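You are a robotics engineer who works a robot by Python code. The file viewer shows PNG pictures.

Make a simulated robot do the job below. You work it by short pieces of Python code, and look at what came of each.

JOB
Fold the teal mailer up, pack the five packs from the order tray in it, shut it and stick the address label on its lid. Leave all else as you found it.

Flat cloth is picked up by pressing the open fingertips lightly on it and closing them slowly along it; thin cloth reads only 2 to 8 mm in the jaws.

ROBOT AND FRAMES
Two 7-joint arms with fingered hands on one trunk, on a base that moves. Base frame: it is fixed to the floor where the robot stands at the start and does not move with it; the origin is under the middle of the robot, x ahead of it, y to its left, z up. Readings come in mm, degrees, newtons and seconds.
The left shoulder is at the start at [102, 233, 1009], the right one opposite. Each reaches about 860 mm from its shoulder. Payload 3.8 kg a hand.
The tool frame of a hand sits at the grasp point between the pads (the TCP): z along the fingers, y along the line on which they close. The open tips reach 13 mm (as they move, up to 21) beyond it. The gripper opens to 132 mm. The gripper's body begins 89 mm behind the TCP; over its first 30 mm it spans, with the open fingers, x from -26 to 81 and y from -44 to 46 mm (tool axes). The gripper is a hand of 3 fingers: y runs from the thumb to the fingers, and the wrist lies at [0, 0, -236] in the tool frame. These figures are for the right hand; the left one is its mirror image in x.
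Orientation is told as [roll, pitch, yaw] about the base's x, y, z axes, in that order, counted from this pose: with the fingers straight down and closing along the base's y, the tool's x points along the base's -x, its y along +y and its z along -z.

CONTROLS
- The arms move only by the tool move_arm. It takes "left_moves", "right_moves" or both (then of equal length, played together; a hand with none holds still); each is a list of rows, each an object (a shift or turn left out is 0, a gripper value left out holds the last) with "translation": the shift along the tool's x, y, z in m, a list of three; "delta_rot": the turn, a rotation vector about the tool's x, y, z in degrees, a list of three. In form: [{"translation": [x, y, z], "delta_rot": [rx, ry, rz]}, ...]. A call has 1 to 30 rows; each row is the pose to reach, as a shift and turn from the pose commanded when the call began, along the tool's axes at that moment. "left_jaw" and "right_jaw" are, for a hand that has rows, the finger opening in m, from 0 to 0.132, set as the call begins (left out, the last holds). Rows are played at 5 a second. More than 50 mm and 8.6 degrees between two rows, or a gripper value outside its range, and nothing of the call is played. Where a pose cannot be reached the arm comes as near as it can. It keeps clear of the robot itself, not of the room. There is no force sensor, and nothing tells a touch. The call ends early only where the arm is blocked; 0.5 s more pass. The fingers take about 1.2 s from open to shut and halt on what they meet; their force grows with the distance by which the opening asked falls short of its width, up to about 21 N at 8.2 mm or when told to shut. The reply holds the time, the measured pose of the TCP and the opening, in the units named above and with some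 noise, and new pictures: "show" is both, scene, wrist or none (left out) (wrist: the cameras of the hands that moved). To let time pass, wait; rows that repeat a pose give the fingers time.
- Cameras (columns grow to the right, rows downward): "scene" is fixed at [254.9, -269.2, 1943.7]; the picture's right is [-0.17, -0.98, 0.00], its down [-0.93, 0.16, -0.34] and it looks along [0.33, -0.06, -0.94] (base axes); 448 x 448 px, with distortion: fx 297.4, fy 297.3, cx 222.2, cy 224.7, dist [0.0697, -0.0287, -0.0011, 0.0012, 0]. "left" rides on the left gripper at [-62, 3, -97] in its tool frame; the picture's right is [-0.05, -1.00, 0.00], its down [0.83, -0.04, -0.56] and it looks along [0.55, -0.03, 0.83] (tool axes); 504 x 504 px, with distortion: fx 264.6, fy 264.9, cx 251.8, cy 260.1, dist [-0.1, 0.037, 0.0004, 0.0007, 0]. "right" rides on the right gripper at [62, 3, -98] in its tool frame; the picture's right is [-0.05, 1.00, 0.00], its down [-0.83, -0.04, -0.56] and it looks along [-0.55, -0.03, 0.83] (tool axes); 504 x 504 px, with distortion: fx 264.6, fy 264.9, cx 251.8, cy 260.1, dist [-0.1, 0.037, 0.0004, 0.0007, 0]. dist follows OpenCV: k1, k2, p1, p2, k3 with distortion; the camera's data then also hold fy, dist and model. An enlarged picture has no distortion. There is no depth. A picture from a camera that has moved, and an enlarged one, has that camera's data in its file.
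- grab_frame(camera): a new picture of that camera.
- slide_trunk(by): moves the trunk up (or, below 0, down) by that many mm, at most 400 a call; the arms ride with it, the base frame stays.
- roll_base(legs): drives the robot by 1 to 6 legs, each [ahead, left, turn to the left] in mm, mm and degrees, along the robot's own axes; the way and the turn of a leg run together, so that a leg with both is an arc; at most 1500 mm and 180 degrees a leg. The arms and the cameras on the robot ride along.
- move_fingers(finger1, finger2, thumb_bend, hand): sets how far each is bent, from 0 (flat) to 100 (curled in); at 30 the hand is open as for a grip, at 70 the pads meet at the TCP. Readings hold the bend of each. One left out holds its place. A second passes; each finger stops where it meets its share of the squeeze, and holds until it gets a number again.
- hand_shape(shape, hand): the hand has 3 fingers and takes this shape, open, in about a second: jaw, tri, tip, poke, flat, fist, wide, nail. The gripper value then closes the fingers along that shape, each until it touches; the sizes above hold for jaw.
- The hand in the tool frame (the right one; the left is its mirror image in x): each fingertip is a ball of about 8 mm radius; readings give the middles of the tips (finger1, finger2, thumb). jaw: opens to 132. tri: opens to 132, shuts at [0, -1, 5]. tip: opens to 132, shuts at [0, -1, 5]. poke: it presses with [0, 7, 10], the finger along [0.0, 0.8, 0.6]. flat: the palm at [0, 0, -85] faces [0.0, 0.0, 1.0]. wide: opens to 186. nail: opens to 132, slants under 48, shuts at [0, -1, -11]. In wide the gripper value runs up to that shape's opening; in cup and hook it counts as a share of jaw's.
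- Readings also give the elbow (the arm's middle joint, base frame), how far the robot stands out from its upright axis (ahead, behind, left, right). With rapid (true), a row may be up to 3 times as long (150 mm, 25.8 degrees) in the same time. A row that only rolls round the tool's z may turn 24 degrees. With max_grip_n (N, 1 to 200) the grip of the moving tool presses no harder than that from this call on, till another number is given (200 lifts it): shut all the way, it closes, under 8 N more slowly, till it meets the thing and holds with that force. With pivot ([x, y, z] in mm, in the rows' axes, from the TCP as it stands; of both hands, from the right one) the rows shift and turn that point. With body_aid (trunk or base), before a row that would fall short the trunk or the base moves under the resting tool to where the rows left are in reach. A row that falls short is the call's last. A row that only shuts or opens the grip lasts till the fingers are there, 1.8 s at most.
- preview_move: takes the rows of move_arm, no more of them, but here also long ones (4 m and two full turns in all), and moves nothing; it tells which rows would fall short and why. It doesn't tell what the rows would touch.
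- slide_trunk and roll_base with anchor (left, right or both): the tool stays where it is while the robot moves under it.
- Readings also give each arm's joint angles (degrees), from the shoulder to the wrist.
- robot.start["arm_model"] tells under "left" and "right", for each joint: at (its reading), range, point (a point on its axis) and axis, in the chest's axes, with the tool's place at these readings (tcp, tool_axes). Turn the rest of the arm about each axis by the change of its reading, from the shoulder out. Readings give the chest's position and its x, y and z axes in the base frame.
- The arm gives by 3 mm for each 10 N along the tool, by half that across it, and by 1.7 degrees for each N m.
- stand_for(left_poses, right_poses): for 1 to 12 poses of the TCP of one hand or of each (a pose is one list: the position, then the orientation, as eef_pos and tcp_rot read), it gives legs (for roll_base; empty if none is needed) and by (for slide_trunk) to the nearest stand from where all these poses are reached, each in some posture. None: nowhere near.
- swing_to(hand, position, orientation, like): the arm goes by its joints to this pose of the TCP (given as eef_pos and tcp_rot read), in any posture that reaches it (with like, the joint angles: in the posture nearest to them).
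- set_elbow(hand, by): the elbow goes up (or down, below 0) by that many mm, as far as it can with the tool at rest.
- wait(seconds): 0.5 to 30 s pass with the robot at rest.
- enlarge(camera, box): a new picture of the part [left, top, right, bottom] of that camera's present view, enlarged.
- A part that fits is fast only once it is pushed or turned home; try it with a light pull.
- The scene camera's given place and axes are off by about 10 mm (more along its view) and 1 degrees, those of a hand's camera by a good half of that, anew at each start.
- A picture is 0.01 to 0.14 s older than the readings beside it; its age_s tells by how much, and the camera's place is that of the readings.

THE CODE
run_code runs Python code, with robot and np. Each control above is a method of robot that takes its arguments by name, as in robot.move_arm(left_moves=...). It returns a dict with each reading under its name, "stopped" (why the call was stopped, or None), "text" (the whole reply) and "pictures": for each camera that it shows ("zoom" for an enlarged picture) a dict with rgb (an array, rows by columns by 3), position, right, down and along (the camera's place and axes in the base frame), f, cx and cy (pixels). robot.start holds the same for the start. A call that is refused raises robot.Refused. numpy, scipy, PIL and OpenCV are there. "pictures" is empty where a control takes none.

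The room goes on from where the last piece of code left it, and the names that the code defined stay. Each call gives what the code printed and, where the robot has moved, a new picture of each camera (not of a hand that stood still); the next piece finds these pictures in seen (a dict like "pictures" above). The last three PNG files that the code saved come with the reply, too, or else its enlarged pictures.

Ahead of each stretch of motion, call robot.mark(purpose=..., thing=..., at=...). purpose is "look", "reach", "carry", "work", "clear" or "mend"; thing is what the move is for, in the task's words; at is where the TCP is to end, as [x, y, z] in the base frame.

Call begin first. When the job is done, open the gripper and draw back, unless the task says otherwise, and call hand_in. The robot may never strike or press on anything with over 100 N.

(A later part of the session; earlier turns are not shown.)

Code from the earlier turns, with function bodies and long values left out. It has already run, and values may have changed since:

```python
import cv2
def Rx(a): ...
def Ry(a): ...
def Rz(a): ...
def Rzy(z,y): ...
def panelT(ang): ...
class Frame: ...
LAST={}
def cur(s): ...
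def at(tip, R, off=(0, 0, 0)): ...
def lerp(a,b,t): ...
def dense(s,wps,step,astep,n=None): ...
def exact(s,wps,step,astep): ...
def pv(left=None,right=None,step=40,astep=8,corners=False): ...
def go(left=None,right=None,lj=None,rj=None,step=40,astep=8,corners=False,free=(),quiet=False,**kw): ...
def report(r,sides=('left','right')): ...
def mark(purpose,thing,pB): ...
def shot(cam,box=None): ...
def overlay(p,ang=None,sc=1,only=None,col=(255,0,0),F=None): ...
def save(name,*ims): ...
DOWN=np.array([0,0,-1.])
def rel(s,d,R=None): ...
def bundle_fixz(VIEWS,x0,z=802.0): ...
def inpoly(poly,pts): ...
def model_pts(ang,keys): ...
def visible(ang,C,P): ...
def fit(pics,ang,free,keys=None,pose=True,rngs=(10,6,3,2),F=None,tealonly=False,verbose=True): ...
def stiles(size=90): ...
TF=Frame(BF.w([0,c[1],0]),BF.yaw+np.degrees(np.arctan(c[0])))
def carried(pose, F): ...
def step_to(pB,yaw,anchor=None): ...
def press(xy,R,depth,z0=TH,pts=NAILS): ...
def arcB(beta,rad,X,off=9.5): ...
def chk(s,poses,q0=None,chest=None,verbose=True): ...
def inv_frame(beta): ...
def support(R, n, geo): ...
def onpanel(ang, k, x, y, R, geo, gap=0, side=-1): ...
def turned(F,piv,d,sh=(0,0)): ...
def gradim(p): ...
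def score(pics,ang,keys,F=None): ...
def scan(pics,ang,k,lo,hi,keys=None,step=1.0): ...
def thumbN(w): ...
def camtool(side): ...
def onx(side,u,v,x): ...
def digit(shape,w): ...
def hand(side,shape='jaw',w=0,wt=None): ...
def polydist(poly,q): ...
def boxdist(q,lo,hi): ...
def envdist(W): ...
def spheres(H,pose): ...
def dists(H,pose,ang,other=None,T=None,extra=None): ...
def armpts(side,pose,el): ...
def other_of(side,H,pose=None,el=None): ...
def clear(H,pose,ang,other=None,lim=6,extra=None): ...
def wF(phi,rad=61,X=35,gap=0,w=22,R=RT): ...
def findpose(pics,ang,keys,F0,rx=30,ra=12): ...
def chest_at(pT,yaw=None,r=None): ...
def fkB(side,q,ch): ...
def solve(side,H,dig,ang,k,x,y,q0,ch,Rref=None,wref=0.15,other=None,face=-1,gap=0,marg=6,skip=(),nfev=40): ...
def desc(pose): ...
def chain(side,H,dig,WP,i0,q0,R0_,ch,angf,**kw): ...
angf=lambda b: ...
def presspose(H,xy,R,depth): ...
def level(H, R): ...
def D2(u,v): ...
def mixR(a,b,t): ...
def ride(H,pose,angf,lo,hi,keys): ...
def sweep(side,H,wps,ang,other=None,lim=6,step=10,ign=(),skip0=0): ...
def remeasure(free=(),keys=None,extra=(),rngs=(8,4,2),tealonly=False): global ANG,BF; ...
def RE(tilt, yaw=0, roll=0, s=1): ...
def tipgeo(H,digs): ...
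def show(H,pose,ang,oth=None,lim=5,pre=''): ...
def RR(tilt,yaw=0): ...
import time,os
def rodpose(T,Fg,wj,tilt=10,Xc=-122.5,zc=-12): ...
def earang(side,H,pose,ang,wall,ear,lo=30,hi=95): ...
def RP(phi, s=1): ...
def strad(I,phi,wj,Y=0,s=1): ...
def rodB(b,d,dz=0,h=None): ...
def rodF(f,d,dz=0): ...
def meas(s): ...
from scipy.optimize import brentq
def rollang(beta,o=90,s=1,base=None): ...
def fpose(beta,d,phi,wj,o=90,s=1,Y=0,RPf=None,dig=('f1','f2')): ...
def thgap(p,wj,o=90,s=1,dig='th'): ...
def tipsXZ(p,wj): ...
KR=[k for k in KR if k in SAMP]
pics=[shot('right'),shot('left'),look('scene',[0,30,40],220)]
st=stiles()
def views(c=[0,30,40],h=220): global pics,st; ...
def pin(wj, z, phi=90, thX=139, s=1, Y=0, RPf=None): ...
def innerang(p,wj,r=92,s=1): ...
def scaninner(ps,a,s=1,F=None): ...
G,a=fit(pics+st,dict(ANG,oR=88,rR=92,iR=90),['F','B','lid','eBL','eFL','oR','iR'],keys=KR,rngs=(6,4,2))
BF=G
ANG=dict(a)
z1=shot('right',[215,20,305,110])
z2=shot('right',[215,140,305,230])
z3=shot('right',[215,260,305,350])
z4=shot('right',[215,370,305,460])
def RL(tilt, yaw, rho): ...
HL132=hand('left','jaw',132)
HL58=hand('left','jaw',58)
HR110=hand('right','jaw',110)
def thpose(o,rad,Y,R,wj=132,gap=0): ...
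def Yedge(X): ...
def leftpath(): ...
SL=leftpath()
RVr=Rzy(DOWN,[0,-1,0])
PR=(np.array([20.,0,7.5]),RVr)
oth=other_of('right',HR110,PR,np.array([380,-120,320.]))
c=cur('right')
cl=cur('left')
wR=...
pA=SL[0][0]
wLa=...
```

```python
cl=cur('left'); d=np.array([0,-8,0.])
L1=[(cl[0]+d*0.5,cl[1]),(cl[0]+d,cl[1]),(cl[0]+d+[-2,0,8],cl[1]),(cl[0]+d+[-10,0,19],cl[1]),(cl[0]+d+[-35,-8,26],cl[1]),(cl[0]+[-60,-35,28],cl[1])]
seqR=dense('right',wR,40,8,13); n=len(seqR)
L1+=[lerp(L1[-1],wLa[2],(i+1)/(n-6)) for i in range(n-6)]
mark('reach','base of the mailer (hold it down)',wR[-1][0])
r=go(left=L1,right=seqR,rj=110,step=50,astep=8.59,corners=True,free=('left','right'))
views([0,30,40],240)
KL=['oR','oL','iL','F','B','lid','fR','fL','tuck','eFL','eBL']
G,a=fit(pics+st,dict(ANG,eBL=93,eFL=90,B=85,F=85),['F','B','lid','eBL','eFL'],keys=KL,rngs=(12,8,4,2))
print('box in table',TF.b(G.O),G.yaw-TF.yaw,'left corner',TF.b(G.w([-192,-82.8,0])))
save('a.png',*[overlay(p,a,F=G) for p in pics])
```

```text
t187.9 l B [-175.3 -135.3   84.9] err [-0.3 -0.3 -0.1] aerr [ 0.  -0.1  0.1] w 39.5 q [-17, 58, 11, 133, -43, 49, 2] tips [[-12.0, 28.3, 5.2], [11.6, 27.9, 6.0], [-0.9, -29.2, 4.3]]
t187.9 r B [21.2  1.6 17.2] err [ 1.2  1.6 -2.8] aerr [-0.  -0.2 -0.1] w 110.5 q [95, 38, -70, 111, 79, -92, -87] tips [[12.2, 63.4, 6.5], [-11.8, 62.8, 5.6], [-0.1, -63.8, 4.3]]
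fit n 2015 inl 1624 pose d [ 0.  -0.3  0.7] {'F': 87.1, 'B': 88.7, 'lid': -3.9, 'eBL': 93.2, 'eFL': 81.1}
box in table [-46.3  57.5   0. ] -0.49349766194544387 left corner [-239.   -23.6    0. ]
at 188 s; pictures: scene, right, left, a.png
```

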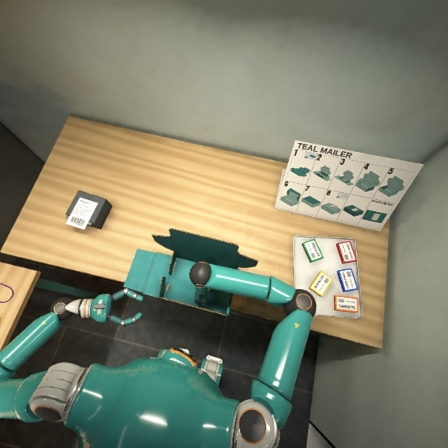

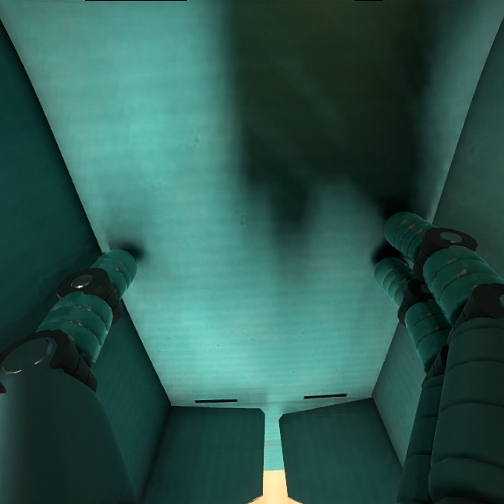

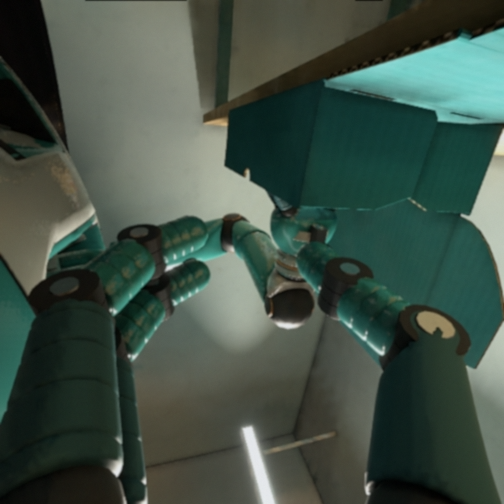

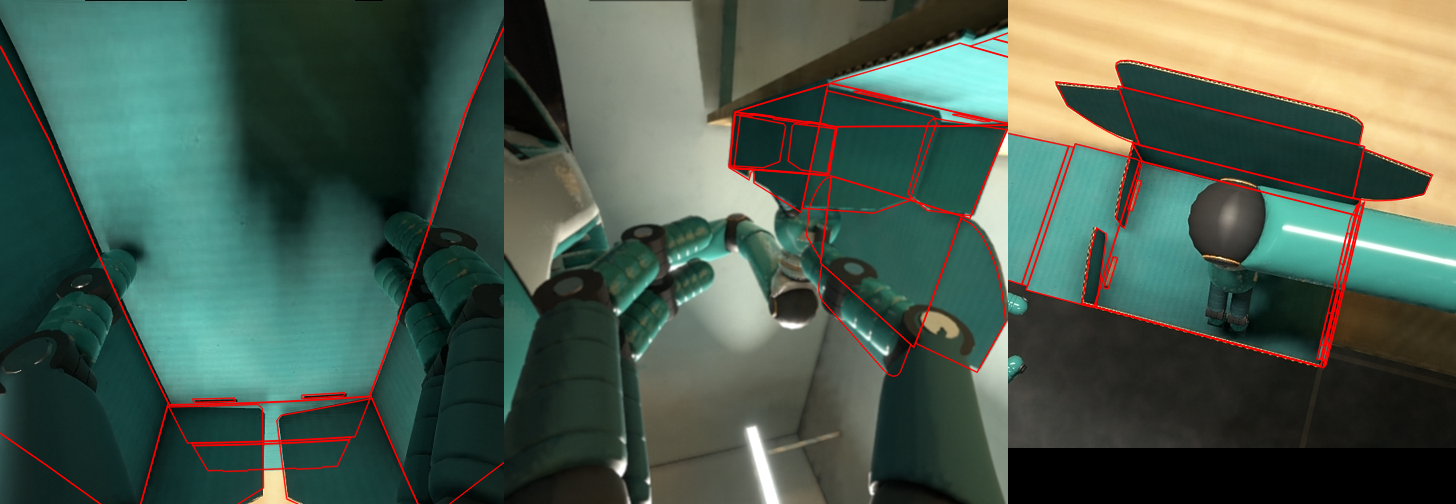

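```python
BF=G; ANG=dict(a)
def leftpath():
    ye=Yedge(-192)-13.6; R0=RL(7,26,0)
    K=[(0,66,ye,R0,7),(8,66,ye,R0,0),(20,66,ye+2,R0,0),(35,66,-65,R0,0),(50,66,-57,RL(7,22,0),0),(65,65,-45,RL(5,15,0),0),(78,63,-30,RL(4,7,0),0),(89,61,-18,RL(3,-2,0),0)]
    return [(thpose(o,rad,Y,R,132,g),dict(ANG,oL=o,eFL=max(81,min(90,o+40)))) for o,rad,Y,R,g in K]
SL=leftpath(); pA=SL[0][0]
for p,A in SL[:3]: print(A['oL'],desc(p),clear(HL132,p,A,None,5))
wLa=[(pA[0]+[-6,-24,55],mixR(cur('left')[1],pA[1],0.8)),(pA[0]+[-3,-26,14],pA[1]),(pA[0]+[-2,-20,-2],pA[1]),(pA[0]+[0,-4,-1],pA[1]),pA]
sweep('left',HL132,wLa,ANG)
c=cur('right'); PR=(np.array([20.,0,8.]),RVr)
seqL=exact('left',wLa,35,8); n=len(seqL); seqR=[lerp(c,PR,min(1,(i+1)/2)) for i in range(n)]
mark('reach','left side wall of the mailer',pA[0])
r=go(left=seqL,right=seqR,lj=132,step=50,astep=8.59,corners=True)
if not r['stopped']:
    mark('work','left side wall of the mailer',SL[-1][0][0])
    r=go(left=[p for p,A in SL[1:5]],step=20,corners=True)
    views([-40,30,40],240)
    G,a=fit(pics+st,dict(ANG,oL=50,eFL=88),['oL','F','B','lid','eBL','eFL'],keys=KL,rngs=(8,4,2))
    save('a.png',*[overlay(p,a,F=G) for p in pics])
```

```text
0 p[-163 -142  -15] z[ 89  44 -12] y[ 44 -90   0] [(2.1, 'thN-table'), (4.9, 'th2-oL')]
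8 p[-163 -142    2] z[ 89  44 -12] y[ 44 -90   0] [(-0.1, 'th2-oL'), (0.0, 'thT-oL'), (0.8, 'th2-rL'), (1.2, 'th2-iL'), (2.6, 'thN-table'), (2.9, 'thN-oL'), (4.3, 'thT-rL')]
20 p[-162 -140   15] z[ 89  44 -12] y[ 44 -90   0] [(0.0, 'thT-oL'), (1.5, 'th2-oL'), (2.1, 'th2-rL'), (2.8, 'thN-oL'), (2.9, 'th2-iL'), (4.3, 'thT-rL')]
sweep [((2.1, 15), 'thN-table'), ((3.6, 9), 'thN-oL'), ((4.9, 15), 'th2-oL'), ((5.3, 15), 'thT-table'), ((5.5, 15), 'th2-rL'), ((5.7, 15), 'th2-iL')]
t189.6 l B [-162.4 -143.9  -16.7] err [ 0.5 -2.2 -1.9] aerr [ 0.1  0.  -0.1] w 131.1 q [-19, 42, -2, 124, -52, 46, -14] tips [[-12.7, 74.1, 5.8], [12.1, 74.5, 4.2], [0.0, -75.4, 3.8]]
t189.6 r B [18.2  0.5 13.6] err [-1.8  0.5  5.6] aerr [-0.4  0.3 -0. ] w 110.4 q [94, 39, -70, 111, 79, -92, -88] tips [[11.2, 63.3, 5.1], [-12.9, 63.2, 4.9], [-0.1, -63.8, 4.3]]
t190.9 l B [-151.3 -129.3   46.2] err [-0.2 -1.6  0.1] aerr [-0.5  0.2  0.5] w 131.4 q [-17, 50, 1, 133, -53, 41, -2] tips [[-12.7, 74.1, 5.8], [12.1, 74.5, 4.2], [-0.6, -75.9, 4.1]]
fit n 1912 inl 1634 pose d [ 0.2  0.4 -0.1] {'oL': 49.6, 'F': 85.3, 'B': 88.8, 'lid': -4.1, 'eBL': 93.1, 'eFL': 86.2}
at 191 s; pictures: scene, right, left, a.png
```

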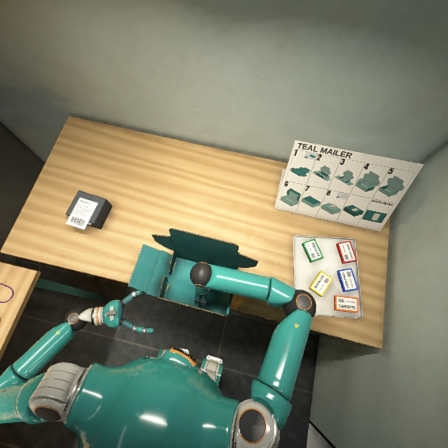

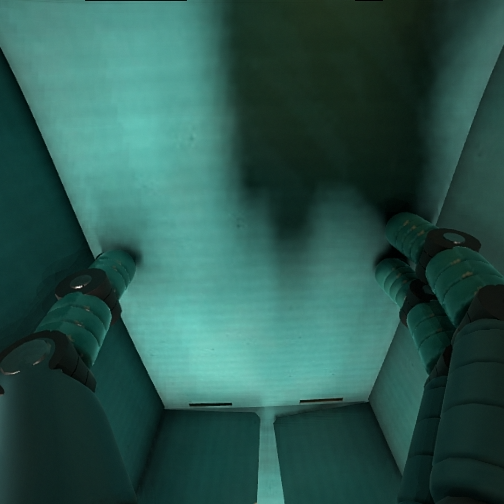

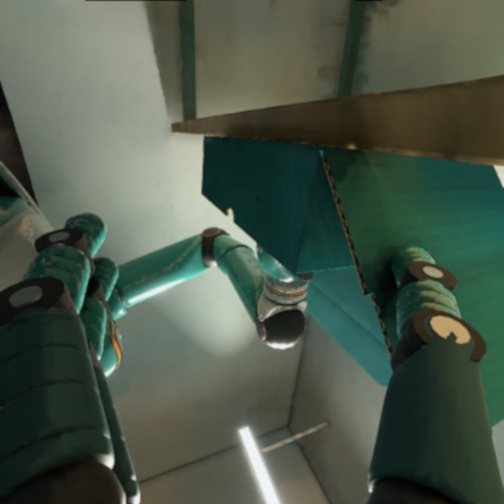

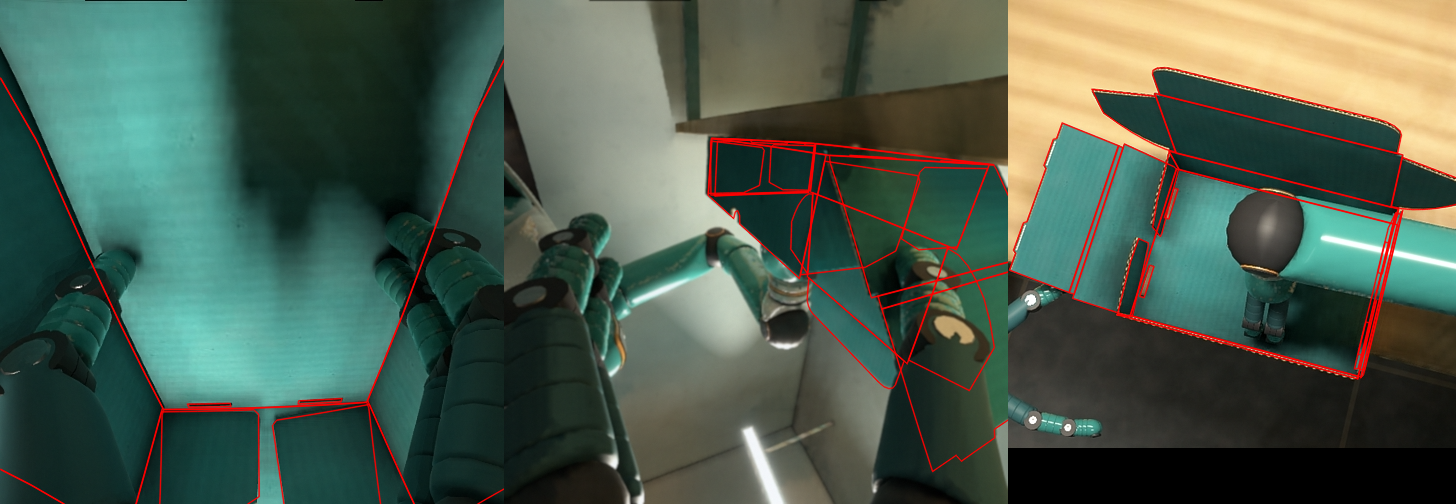

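```python
BF=G; ANG=dict(a,eFL=90)
SL=leftpath()
ROLL_L=[]
for beta,d,g in((15,54,4),(30,53,2.5),(45,51,1.5),(60,50,1),(75,51,0.5),(90,53,0.5),(105,57,0.5),(118,60,0.5)):
    phi=brentq(lambda f:thgap(fpose(beta,d,f,58,s=-1),58,s=-1)-g,-10,92); ROLL_L.append((fpose(beta,d,phi,58,s=-1),rollang(beta,s=-1)))
# hand rolls about its axis, thumb stays on the outer wall
TURN=[]
for rho,wj,Y,rad,yaw,tilt in((15,105,-22,58,-4,3),(30,80,-24,56,-5,3),(45,58,-22,56,-5,3),(60,58,-16,58,-4,3),(75,58,-8,60,-2,4),(90,58,0,62,0,6)):
    TURN.append((thpose(89,rad,Y,RL(tilt,yaw,rho),wj),wj))
oth=other_of('right',HR110)
for p,A in SL[5:]: print(A['oL'],desc(p),clear(HL132,p,A,oth,5))
for p,wj in TURN: print(wj,desc(p),clear(hand('left','jaw',wj),p,dict(ANG,oL=89),oth,5), clear(hand('left','jaw',min(132,wj+35)),p,dict(ANG,oL=89),oth,0))
for p,A in ROLL_L: print(A['rL']*2,desc(p),clear(HL58,p,A,oth,3),min(dists(HL58,p,A,oth)[0]['other']).round())
_=pv(left=[p for p,A in SL[5:]+TURN+ROLL_L]+[pin(24,26,90,138,s=-1)])
```

```text
65 p[-146 -118   56] z[96 26 -9] y[ 26 -97   0] [(0.0, 'thT-oL'), (2.3, 'thN-oL')]
78 p[-143 -104   61] z[99 12 -7] y[ 12 -99   0] [(-0.0, 'thT-oL'), (1.7, 'thN-oL')]
89 p[-143  -92   62] z[100  -3  -5] y[  -3 -100    0] [(0.0, 'thT-oL'), (1.1, 'thN-oL'), (4.1, 'thT-eFL')]
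105 p[-144  -80   75] z[100  -7  -5] y[ -5 -96  26] [(0.0, 'thN-oL'), (0.8, 'thT-oL'), (4.0, 'thN-eFL'), (4.8, 'thT-eFL')] []
80 p[-145  -65   81] z[99 -9 -5] y[ -5 -87  50] [(0.0, 'thN-oL'), (2.2, 'thT-oL'), (4.0, 'thN-eFL')] []
58 p[-144  -48   83] z[99 -9 -5] y[ -2 -71  71] [(-0.3, 'f2N-iL'), (-0.0, 'thN-oL'), (2.4, 'f2T-iL'), (2.8, 'thT-oL'), (4.0, 'thN-eFL')] []
58 p[-143  -34   91] z[100  -7  -5] y[  1 -50  86] [(-2.0, 'f2N-iL'), (-0.9, 'f1N-iL'), (-0.5, 'f2T-iL'), (0.0, 'thN-oL'), (1.8, 'f1T-iL'), (2.6, 'thT-oL'), (4.0, 'thN-eFL')] [(-2.2, 'f2N-iL'), (-0.7, 'f2T-iL')]
58 p[-141  -18   97] z[100  -3  -7] y[  6 -26  96] [(-4.1, 'f2T-iL'), (-2.7, 'f1T-iL'), (0.0, 'thN-oL'), (0.6, 'f1N-iL'), (1.9, 'f2N-iL'), (2.2, 'thT-oL'), (3.1, 'f22-iL')] [(-5.2, 'f2T-iL'), (-3.8, 'f1T-iL')]
58 p[-139    0  100] z[ 99   0 -10] y[10  0 99] [(-7.3, 'f1T-iL'), (-7.3, 'f2T-iL'), (-0.3, 'f12-iL'), (-0.3, 'f22-iL'), (-0.0, 'thN-oL'), (1.8, 'thT-oL')] [(-8.9, 'f1T-iL'), (-8.9, 'f2T-iL'), (-1.5, 'f12-iL'), (-1.5, 'f22-iL')]
15.0 p[-136    0  103] z[ 97   0 -24] y[24  0 97] [(-0.0, 'f1N-iL'), (-0.0, 'f2N-iL'), (2.2, 'f1T-iL'), (2.2, 'f2T-iL')] 75.0
30.0 p[-127    0  102] z[ 91   0 -40] y[40  0 91] [(0.0, 'f1N-iL'), (0.0, 'f2N-iL'), (1.9, 'f1T-iL'), (1.9, 'f2T-iL'), (2.5, 'thN-oL'), (2.5, 'thT-oL')] 63.0
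45.0 p[-119    0   98] z[ 83   0 -56] y[56  0 83] [(0.0, 'f1N-iL'), (0.0, 'f2N-iL'), (1.4, 'f1T-iL'), (1.4, 'f2T-iL'), (1.5, 'thT-oL'), (2.8, 'thN-oL')] 58.0
60.0 p[-113    0   92] z[ 72   0 -69] y[69  0 72] [(-0.0, 'f1N-iL'), (-0.0, 'f2N-iL'), (0.9, 'f1T-iL'), (0.9, 'f2T-iL'), (1.0, 'thT-oL')] 51.0
75.0 p[-108    0   86] z[ 59   0 -81] y[81  0 59] [(-0.0, 'f1N-iL'), (-0.0, 'f2N-iL'), (0.3, 'f1T-iL'), (0.3, 'f2T-iL'), (0.5, 'thT-oL')] 41.0
90.0 p[-104    0   78] z[ 44   0 -90] y[90  0 44] [(-0.0, 'f1T-iL'), (-0.0, 'f2T-iL'), (0.3, 'f1N-iL'), (0.3, 'f2N-iL'), (0.5, 'thT-oL')] 29.0
105.0 p[-100    0   69] z[ 27   0 -96] y[96  0 27] [(-0.0, 'f1T-iL'), (-0.0, 'f2T-iL'), (0.5, 'thT-oL'), (0.9, 'f1N-iL'), (0.9, 'f2N-iL')] 25.0
118.0 p[-100    0   55] z[ 26   0 -97] y[97  0 26] [(-0.0, 'f1T-iL'), (-0.0, 'f2T-iL'), (0.5, 'thT-oL'), (2.7, 'f1N-iL'), (2.7, 'f2N-iL')] 34.0
26 rows: every row is in reach
left fingertips at the last pose, as now bent (base frame): [[442.0, -174.0, 827.0], [464.0, -184.0, 827.0], [517.0, -43.0, 829.0]]
at 191 s; pictures: scene
```

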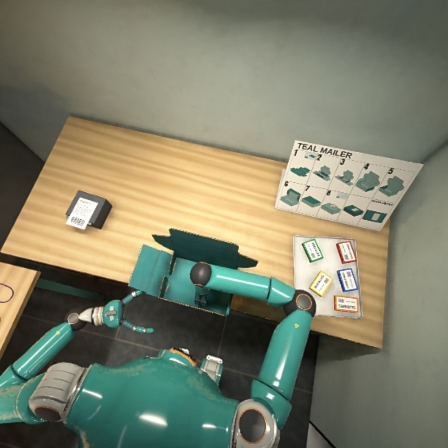

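```python
r=go(left=[p for p,A in SL[5:]],step=20,corners=True)
if not r['stopped']:
    mark('work','left inner panel of the mailer: roll it in',ROLL_L[-1][0][0])
    r=go(left=[p for p,w_ in TURN]+[p for p,A in ROLL_L[:4]],lj=58,step=22,astep=7.6); report(r,['right'])
    views([-40,30,40],200)
    KL=['oR','oL','iL','F','B','lid','fR','fL','tuck','eFL','eBL']
    G,a=fit(pics+st,dict(ANG,oL=90,rL=45,iL=15),['oL','rL','iL','F','B','lid'],keys=KL,rngs=(8,4,2))
    save('a.png',*[overlay(p,a,F=G) for p in pics])
```

```text
t192.3 l B [-143.2  -94.2   60.6] err [-0.4 -1.9 -1.3] aerr [ 0.1 -0.2  0.3] w 131.4 q [10, 55, -7, 116, -43, 65, -1] tips [[-12.7, 74.1, 5.8], [12.1, 74.5, 4.2], [0.6, -75.2, 4.5]]
t196.2 l B [-113.9   -0.9   91.1] err [-0.4 -0.9 -0.9] aerr [ 0.1 -0.1 -0.1] w 57.8 q [71, 84, -55, 124, -62, 46, 131] tips [[-12.1, 36.8, 5.5], [11.8, 36.9, 5.8], [-0.2, -38.0, 4.4]]
t196.2 r B [20.4  3.6 14.2] err [0.6 4.  6.2] aerr [-0.   0.5  0.4] w 109.5 q [94, 39, -70, 111, 78, -91, -89] tips [[11.9, 64.0, 5.5], [-12.9, 63.2, 4.9], [0.2, -62.5, 4.4]]
fit n 514 inl 365 pose d [ 0.7 -3.4 -1.3] {'oL': 90.8, 'rL': 8.6, 'iL': 51.9, 'F': 94.4, 'B': 88.5, 'lid': -3.9}
at 196 s; pictures: scene, left, a.png
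```

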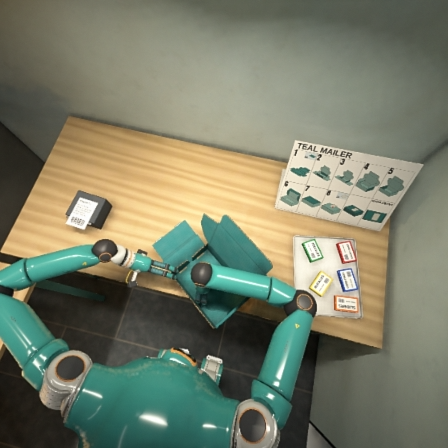

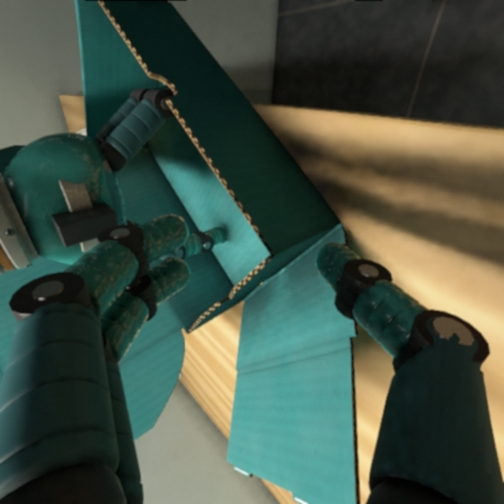

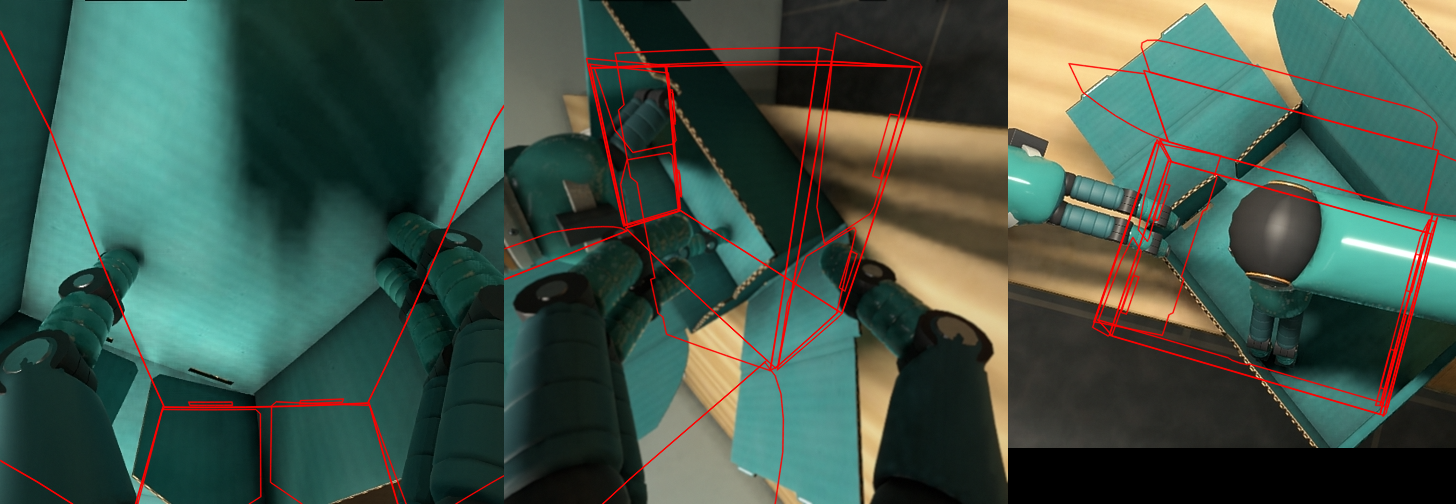

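```python
BF0=BF
ps=shot('scene',[150,200,290,340])
best=[]
for yw in np.arange(-50,-28,2.):
    for dx in np.arange(-10,50,5.):
        for dy in np.arange(-10,50,5.):
            F=Frame(BF0.w([dx,dy,0]),BF0.yaw+yw); best.append((score([ps],dict(ANG,oL=45,rL=0,iL=0),['oL','iL','F','lid','fL','fR','tuck'],F),yw,dx,dy))
best.sort(reverse=True); print(best[:4]); _,yw,dx,dy=best[0]
F=Frame(BF0.w([dx,dy,0]),BF0.yaw+yw)
pics=[shot('right'),shot('left'),ps]; st=stiles()
a=scan(pics,dict(ANG,oL=45,rL=0,iL=0),'oL',20,70,keys=['oL','iL']) if 0 else dict(ANG,oL=45,rL=0,iL=0)
G,a=fit(pics+st,a,['oL','iL','F','B','lid','eFL','eBL'],keys=KL,rngs=(10,6,4,2),F=F)
print('box in table',TF.b(G.O),G.yaw-TF.yaw)
save('a.png',*[overlay(p,a,F=G) for p in pics])
```

```text
[(np.float64(879.7066911692311), np.float64(-34.0), np.float64(45.0), np.float64(10.0)), (np.float64(839.4735877574213), np.float64(-34.0), np.float64(45.0), np.float64(5.0)), (np.float64(727.7877459094634), np.float64(-34.0), np.float64(40.0), np.float64(10.0)), (np.float64(685.4249444753356), np.float64(-32.0), np.float64(45.0), np.float64(15.0))]
fit n 2048 inl 1695 pose d [-0.2 -7.  -1.3] {'oL': 43.4, 'iL': -2.3, 'F': 86.7, 'B': 86.1, 'lid': -3.9, 'eFL': 90.4, 'eBL': 91.7}
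box in table [-5.2 61.8  0. ] -35.90116747998794
at 196 s; pictures: a.png
```

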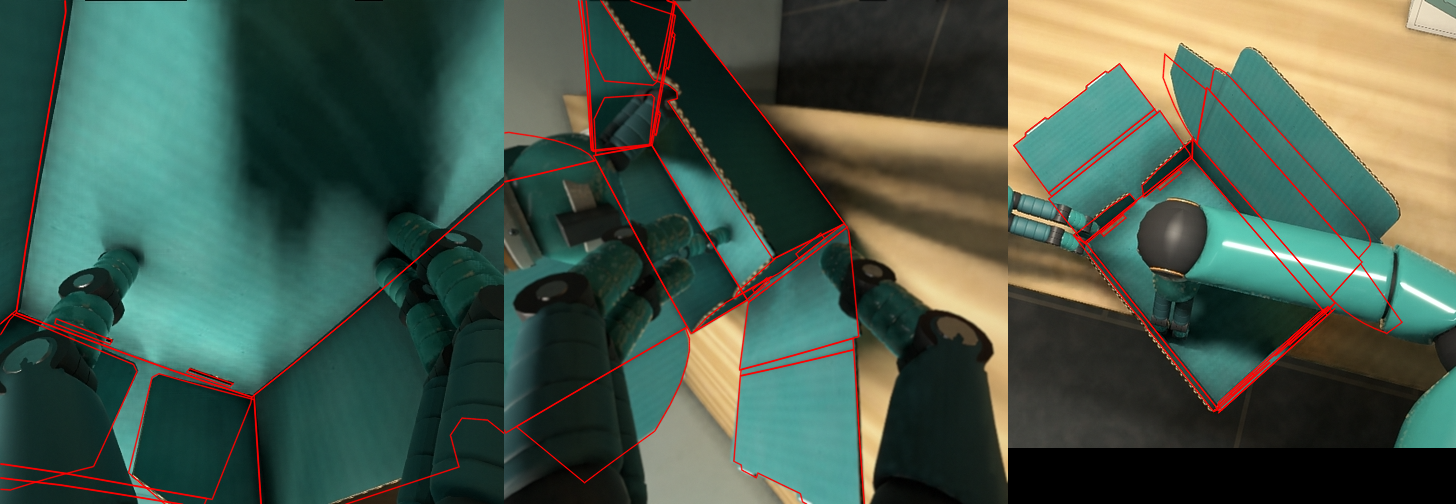

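```python
a=scan(pics+st,a,'lid',-35,5,keys=['lid','fR','fL','tuck']) if 0 else a
BF=G; ANG=dict(a)
ANG=scan(pics+st,ANG,'lid',-35,5,keys=['lid','fR','fL','tuck'])
def inF(F,pose): return (BF.b(F.w(pose[0])),BF.R.T@F.R@pose[1])
print(desc(meas('right')),clear(HR110,meas('right'),ANG,None,10,extra=armpts('right',meas('right'),BF.b(LAST['r']['right_elbow']))),clear(HL58,meas('left'),ANG,None,20))
BT=Frame(TF.w([-35,100,0]),TF.yaw)
c=cur('right'); cl=cur('left')
SLw=inF(BT,strad((268,100),27,58,Y=-25,s=-1))
wl=[(cl[0]+BF.R.T@TF.R@np.array([-45,-8,8.]),mixR(cl[1],SLw[1],0.3)),SLw]
sweep('left',HL58,wl,ANG)
Rm=Rz(10)@RVr
wr=[(np.array([c[0][0],c[0][1],17.]),c[1]),(np.array([-12,-4,19.]),Rm)]
sweep('right',HR110,wr,ANG,skip0=1)
mark('mend','mailer: turn it back square',wr[-1][0])
r=go(left=wl,right=wr,step=35,free=('left',))
views([0,30,40],240)
def refind(ang,keys,F0,ps,ry=(-4,18),rxy=20):
    best=[]
    for yw in np.arange(ry[0],ry[1]+.1,2.):
        for dx in np.arange(-rxy,rxy+.1,5.):
            for dy in np.arange(-rxy,rxy+.1,5.):
                F=Frame(F0.w([dx,dy,0]),F0.yaw+yw); best.append((round(score(ps,ang,keys,F)),yw,dx,dy))
    best.sort(reverse=True); print([tuple(float(v) for v in b) for b in best[:2]]); _,yw,dx,dy=best[0]; return Frame(F0.w([dx,dy,0]),F0.yaw+yw)
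F=refind(ANG,['oL','iL','F','oR','eFL','eBL'],BF,[pics[2]])
G,a=fit(pics+st,dict(ANG,lid=-5),['oL','iL','F','B','lid','eFL','eBL'],keys=KL,rngs=(10,6,4,2),F=F)
print('box in table',TF.b(G.O),G.yaw-TF.yaw)
save('a.png',*[overlay(p,a,F=G) for p in pics])
```

```text
scan lid [(-15.0, 2530), (-4.0, 595), (-31.0, 371)]
p[-16 -12  14] z[  -1   -1 -100] y[ 58 -81   0] [(-0.5, 'f1T-base'), (-0.4, 'thT-base'), (-0.3, 'f1N-base'), (-0.3, 'f2T-base'), (-0.2, 'thN-base'), (-0.1, 'f2N-base'), (0.2, 'f2N-F')] [(19.2, 'thT-F'), (19.2, 'thT-eFL')]
sweep []
sweep [((-2.2, 3), 'f2N-F'), ((-1.2, 1), 'f2T-F'), ((-0.7, 1), 'f22-F'), ((1.0, 1), 'f21-F'), ((2.7, 1), 'f1T-base'), ((2.7, 1), 'f2T-base'), ((2.7, 1), 'thT-base'), ((4.0, 5), 'f1N-base')]
t197.8 l B [-266.2 -176.8   68.6] err [ 0.1 -0.3 -0.4] aerr [ 0.1 -0.2 -0. ] w 57.9 q [43, 92, -43, 97, -21, 64, 75] tips [[-12.1, 36.8, 5.5], [12.8, 37.5, 5.5], [-0.2, -38.0, 4.4]]
t197.8 r B [-11.2  -3.4  21.9] err [0.8 0.6 2.9] aerr [-0.4  0.1  0.3] w 109.2 q [93, 40, -67, 111, 79, -94, -65] tips [[11.6, 61.8, 5.3], [-12.9, 63.2, 4.9], [-0.8, -63.8, 4.2]]
[(1568.0, 0.0, -5.0, -5.0), (1527.0, 0.0, -5.0, 0.0)]
fit n 1587 inl 1224 pose d [-1.1  1.3  0. ] {'oL': 42.8, 'iL': -2.3, 'F': 88.1, 'B': 85.6, 'lid': -3.2, 'eFL': 89.0, 'eBL': 91.8}
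box in table [-12.3  62.3   0. ] -35.85408244262639
at 198 s; pictures: scene, right, left, a.png
```

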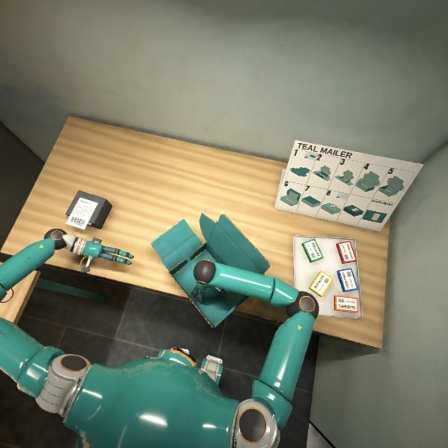

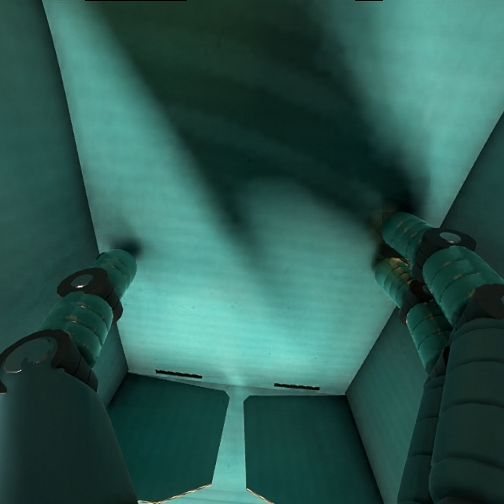

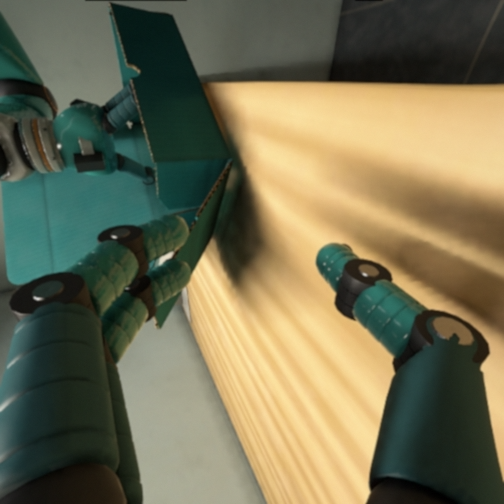

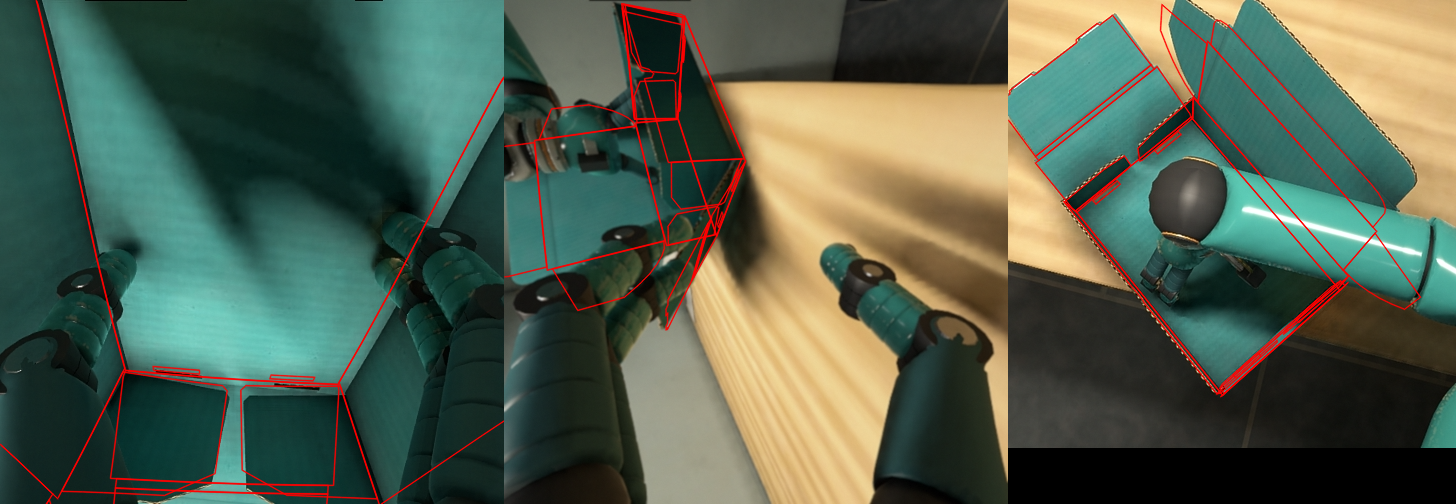

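```python
BF=G
pg=(np.array([-2.,0,12.5]),RVr)
r=go(right=[lerp(cur('right'),pg,0.6),pg,pg],rj=130,corners=True)
pt=inF(BT,pg)
pt1=inF(Frame(TF.w([-20,80,0]),TF.yaw-16),pg)
_=pv(right=[pt1,pt])
r=go(right=[pt1,pt],step=15,astep=5)
BF=BT
views([0,30,40],240)
F=refind(dict(ANG,lid=-4),['oL','iL','F','oR','eFL','eBL','lid','fL'],BT,[pics[2]],ry=(-12,4),rxy=10)
G,a=fit(pics+st,dict(ANG,lid=-4),['oL','iL','F','B','lid','eFL','eBL'],keys=KL,rngs=(10,6,4,2),F=F)
print('box in table',TF.b(G.O),G.yaw-TF.yaw)
save('a.png',*[overlay(p,a,F=G) for p in pics])
```

```text
t198.9 r B [-2.1  0.6 15.5] err [-0.1  0.6  3. ] aerr [-0.1  0.1  0.1] w 130.0 q [92, 40, -67, 111, 78, -94, -55] tips [[12.4, 72.8, 5.8], [-12.5, 72.5, 6.2], [-0.1, -72.1, 5.1]]
5 rows: every row is in reach
right fingertips at the last pose, as now bent (base frame): [[399.0, -225.0, 810.0], [409.0, -203.0, 810.0], [536.0, -274.0, 811.0]]
t201.1 r B [-42.1  16.7  13.9] err [-0.   0.6  1.4] aerr [0.  0.  0.2] w 129.6 q [96, 36, -70, 101, 79, -91, -96] tips [[11.1, 72.7, 5.0], [-12.1, 71.5, 6.7], [-0.4, -72.5, 3.8]]
[(1380.0, -10.0, 10.0, 0.0), (1107.0, -10.0, 10.0, -5.0)]
fit n 2175 inl 1748 pose d [2.6 0.4 0.6] {'oL': 41.7, 'iL': -0.5, 'F': 84.2, 'B': 87.2, 'lid': -3.5, 'eFL': 91.0, 'eBL': 92.0}
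box in table [-22.3 100.    0. ] -9.376284153053867
at 201 s; pictures: scene, right, a.png
```

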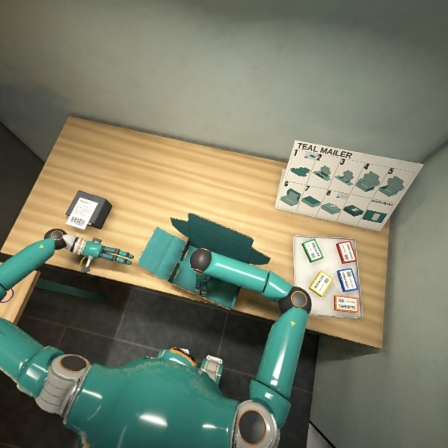

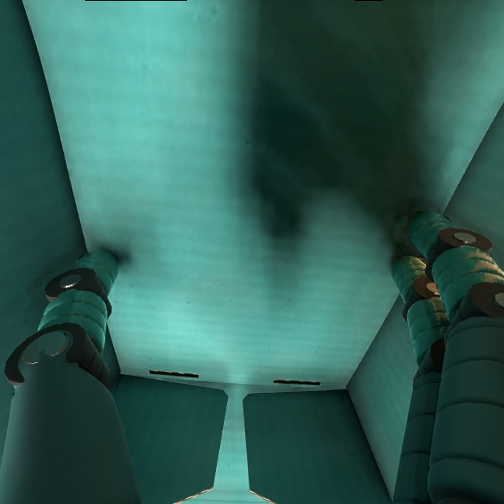

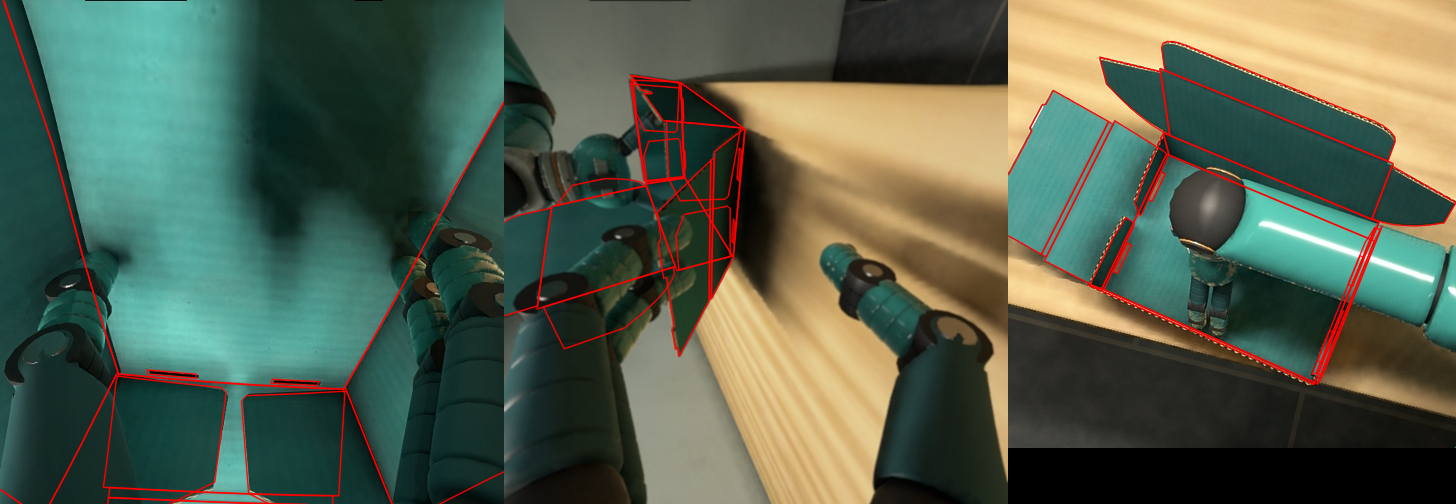

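```python
BF=G; ANG=dict(a,iL=0)
c=cur('right'); p1=(c[0],Rz(10)@c[1])
r=go(right=[p1],astep=5)
views([0,30,40],240)
G,a=fit(pics+st,ANG,['oL','iL','F','B','lid','eFL','eBL'],keys=KL,rngs=(10,6,4,2),F=Frame(BF.O,BF.yaw+9))
BF=G; ANG=dict(a); print('box in table',TF.b(G.O),G.yaw-TF.yaw,desc(meas('right')),desc(meas('left')))
HL40=hand('left','jaw',40)
def touch(side,H,pose,ang,k,keys,lo,hi):
    for o in np.arange(lo,hi,0.5):
        D,_=dists(H,pose,dict(ang,**{k:o}))
        if min(D[x].min() for x in keys)>=0: return o
SA=[strad((248,76),21,40,s=-1),strad((228,76),20,40,s=-1),strad((212,92),20,40,s=-1),strad((194,110),20,40,s=-1)]
for p in SA:
    o=touch('left',HL40,p,ANG,'oL',['oL','iL','rL'],ANG['oL'],90); print(desc(p),o,clear(HL40,p,dict(ANG,oL=o),None,8))
save('a.png',*[overlay(p,a,F=G) for p in pics])
```

```text
t201.9 r B [-14.   -1.8  13.6] err [0.5 0.6 1.1] aerr [0.1 0.1 0.2] w 128.2 q [96, 36, -71, 101, 79, -90, -106] tips [[11.1, 72.7, 5.0], [-11.7, 71.7, 5.3], [-0.4, -72.5, 3.8]]
fit n 2008 inl 1553 pose d [ 0.8  2.3 -0.8] {'oL': 40.7, 'iL': 0.1, 'F': 83.5, 'B': 87.6, 'lid': -3.6, 'eFL': 90.7, 'eBL': 92.1}
box in table [-21.5 102.2   0. ] -1.1615716445395599 p[-15  -2  14] z[   0    0 -100] y[ 20 -98   0] p[-302  -34   69] z[ 89   2 -45] y[45  1 89]
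p[-263    0   51] z[ 93   0 -36] y[36  0 93] 40.67488642995141 [(7.8, 'th1-table')]
p[-242    0   51] z[ 94   0 -34] y[34  0 94] 42.67488642995141 [(1.2, 'f12-iL'), (1.2, 'f22-iL'), (2.2, 'f11-iL'), (2.2, 'f21-iL'), (5.0, 'f1T-iL'), (5.0, 'f2T-iL'), (5.6, 'f1N-iL')]
p[-226    0   67] z[ 94   0 -34] y[34  0 94] 40.67488642995141 [(3.8, 'f1T-iL'), (3.8, 'f2T-iL'), (4.0, 'f12-iL'), (4.0, 'f22-iL'), (4.9, 'f11-iL'), (4.9, 'f21-iL')]
p[-208    0   85] z[ 94   0 -34] y[34  0 94] 40.67488642995141 [(5.9, 'thT-iL')]
at 202 s; pictures: scene, right, a.png
```

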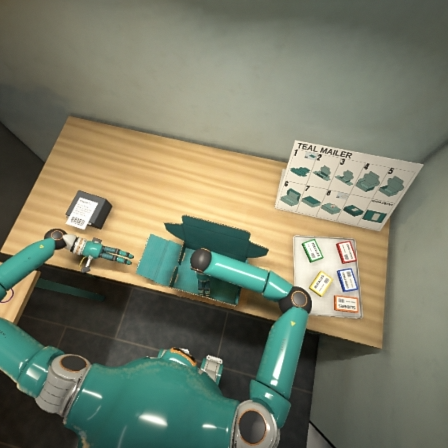

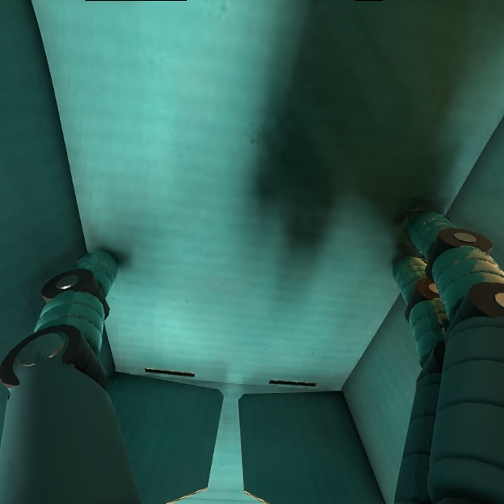

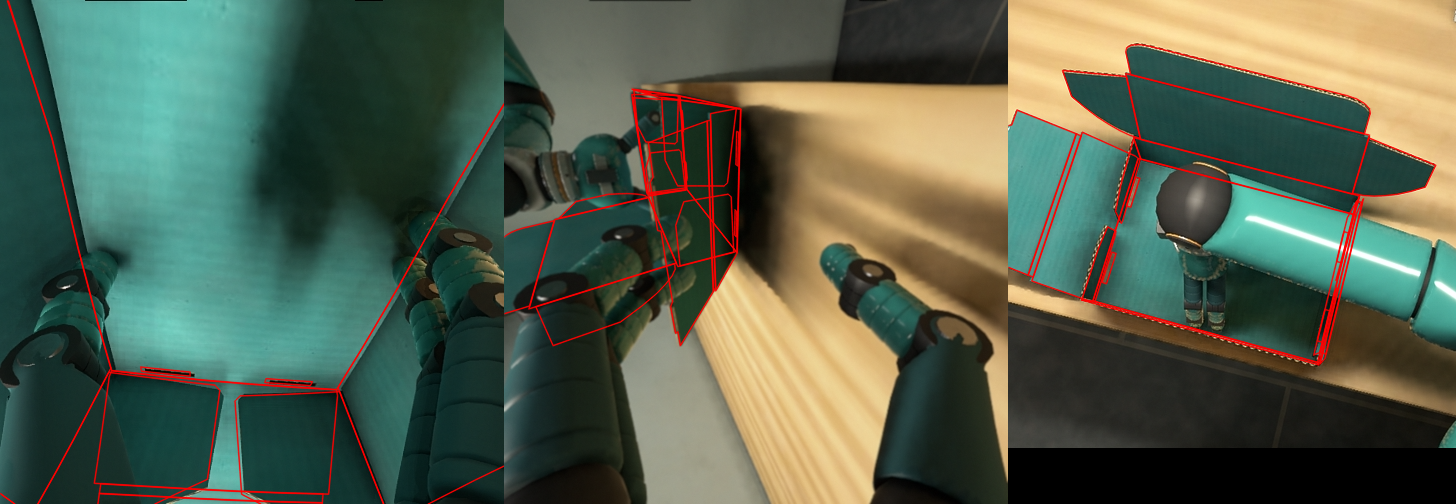

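```python
c=cur('right'); PR=(np.array([22.,0,7.]),RVr)
seqR=[(c[0]+[0,1,3],c[1]),(np.array([-12,0,20.]),mixR(c[1],RVr,0.4)),(np.array([8,0,20.]),RVr),(np.array([22,0,18.]),RVr),(np.array([22,0,11.]),RVr),PR,PR,PR,PR,PR]
cl=cur('left'); S1=strad((252,75),21,40,s=-1)
seqL=[lerp(cl,S1,(i+1)/6) for i in range(6)]+[strad((240,75),20,40,s=-1),strad((227,77),20,40,s=-1),strad((212,94),20,40,s=-1),strad((194,111),20,40,s=-1)]
mark('work','left side wall of the mailer',seqL[-1][0])
r=go(left=seqL,right=seqR,lj=40,rj=116,step=50,astep=8.59,corners=True)
views([-30,30,40],240)
G,a=fit(pics+st,dict(ANG,oL=62),['oL','iL','F','B','lid','eFL','eBL'],keys=KL,rngs=(10,6,4,2))
BF=G; ANG=dict(a); print('box in table',TF.b(G.O),G.yaw-TF.yaw,desc(meas('right')),desc(meas('left')))
save('a.png',*[overlay(p,a,F=G) for p in pics])
```

```text
t204.3 l B [-207.3   -0.8   86. ] err [ 1.1 -0.8 -0.1] aerr [0.1 0.  0. ] w 41.3 q [52, 80, -45, 99, -25, 57, 84] tips [[-11.5, 28.5, 4.8], [11.7, 28.1, 4.1], [0.5, -29.1, 3.6]]
t204.3 r B [22.5  1.8 13. ] err [0.5 1.8 6. ] aerr [-0.3  0.1  0. ] w 114.8 q [93, 42, -69, 104, 79, -91, -97] tips [[12.5, 65.7, 4.9], [-12.2, 66.6, 4.6], [0.1, -67.6, 2.8]]
fit n 2061 inl 1679 pose d [ 0.1 -0.2  0. ] {'oL': 61.7, 'iL': 2.0, 'F': 84.6, 'B': 87.4, 'lid': -3.4, 'eFL': 90.6, 'eBL': 92.1}
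box in table [-21.5 102.1   0. ] -1.155194018449869 p[22  2 13] z[   0   -1 -100] y[   0 -100    1] p[-207   -1   86] z[ 94   0 -34] y[34  0 94]
at 204 s; pictures: scene, right, left, a.png
```

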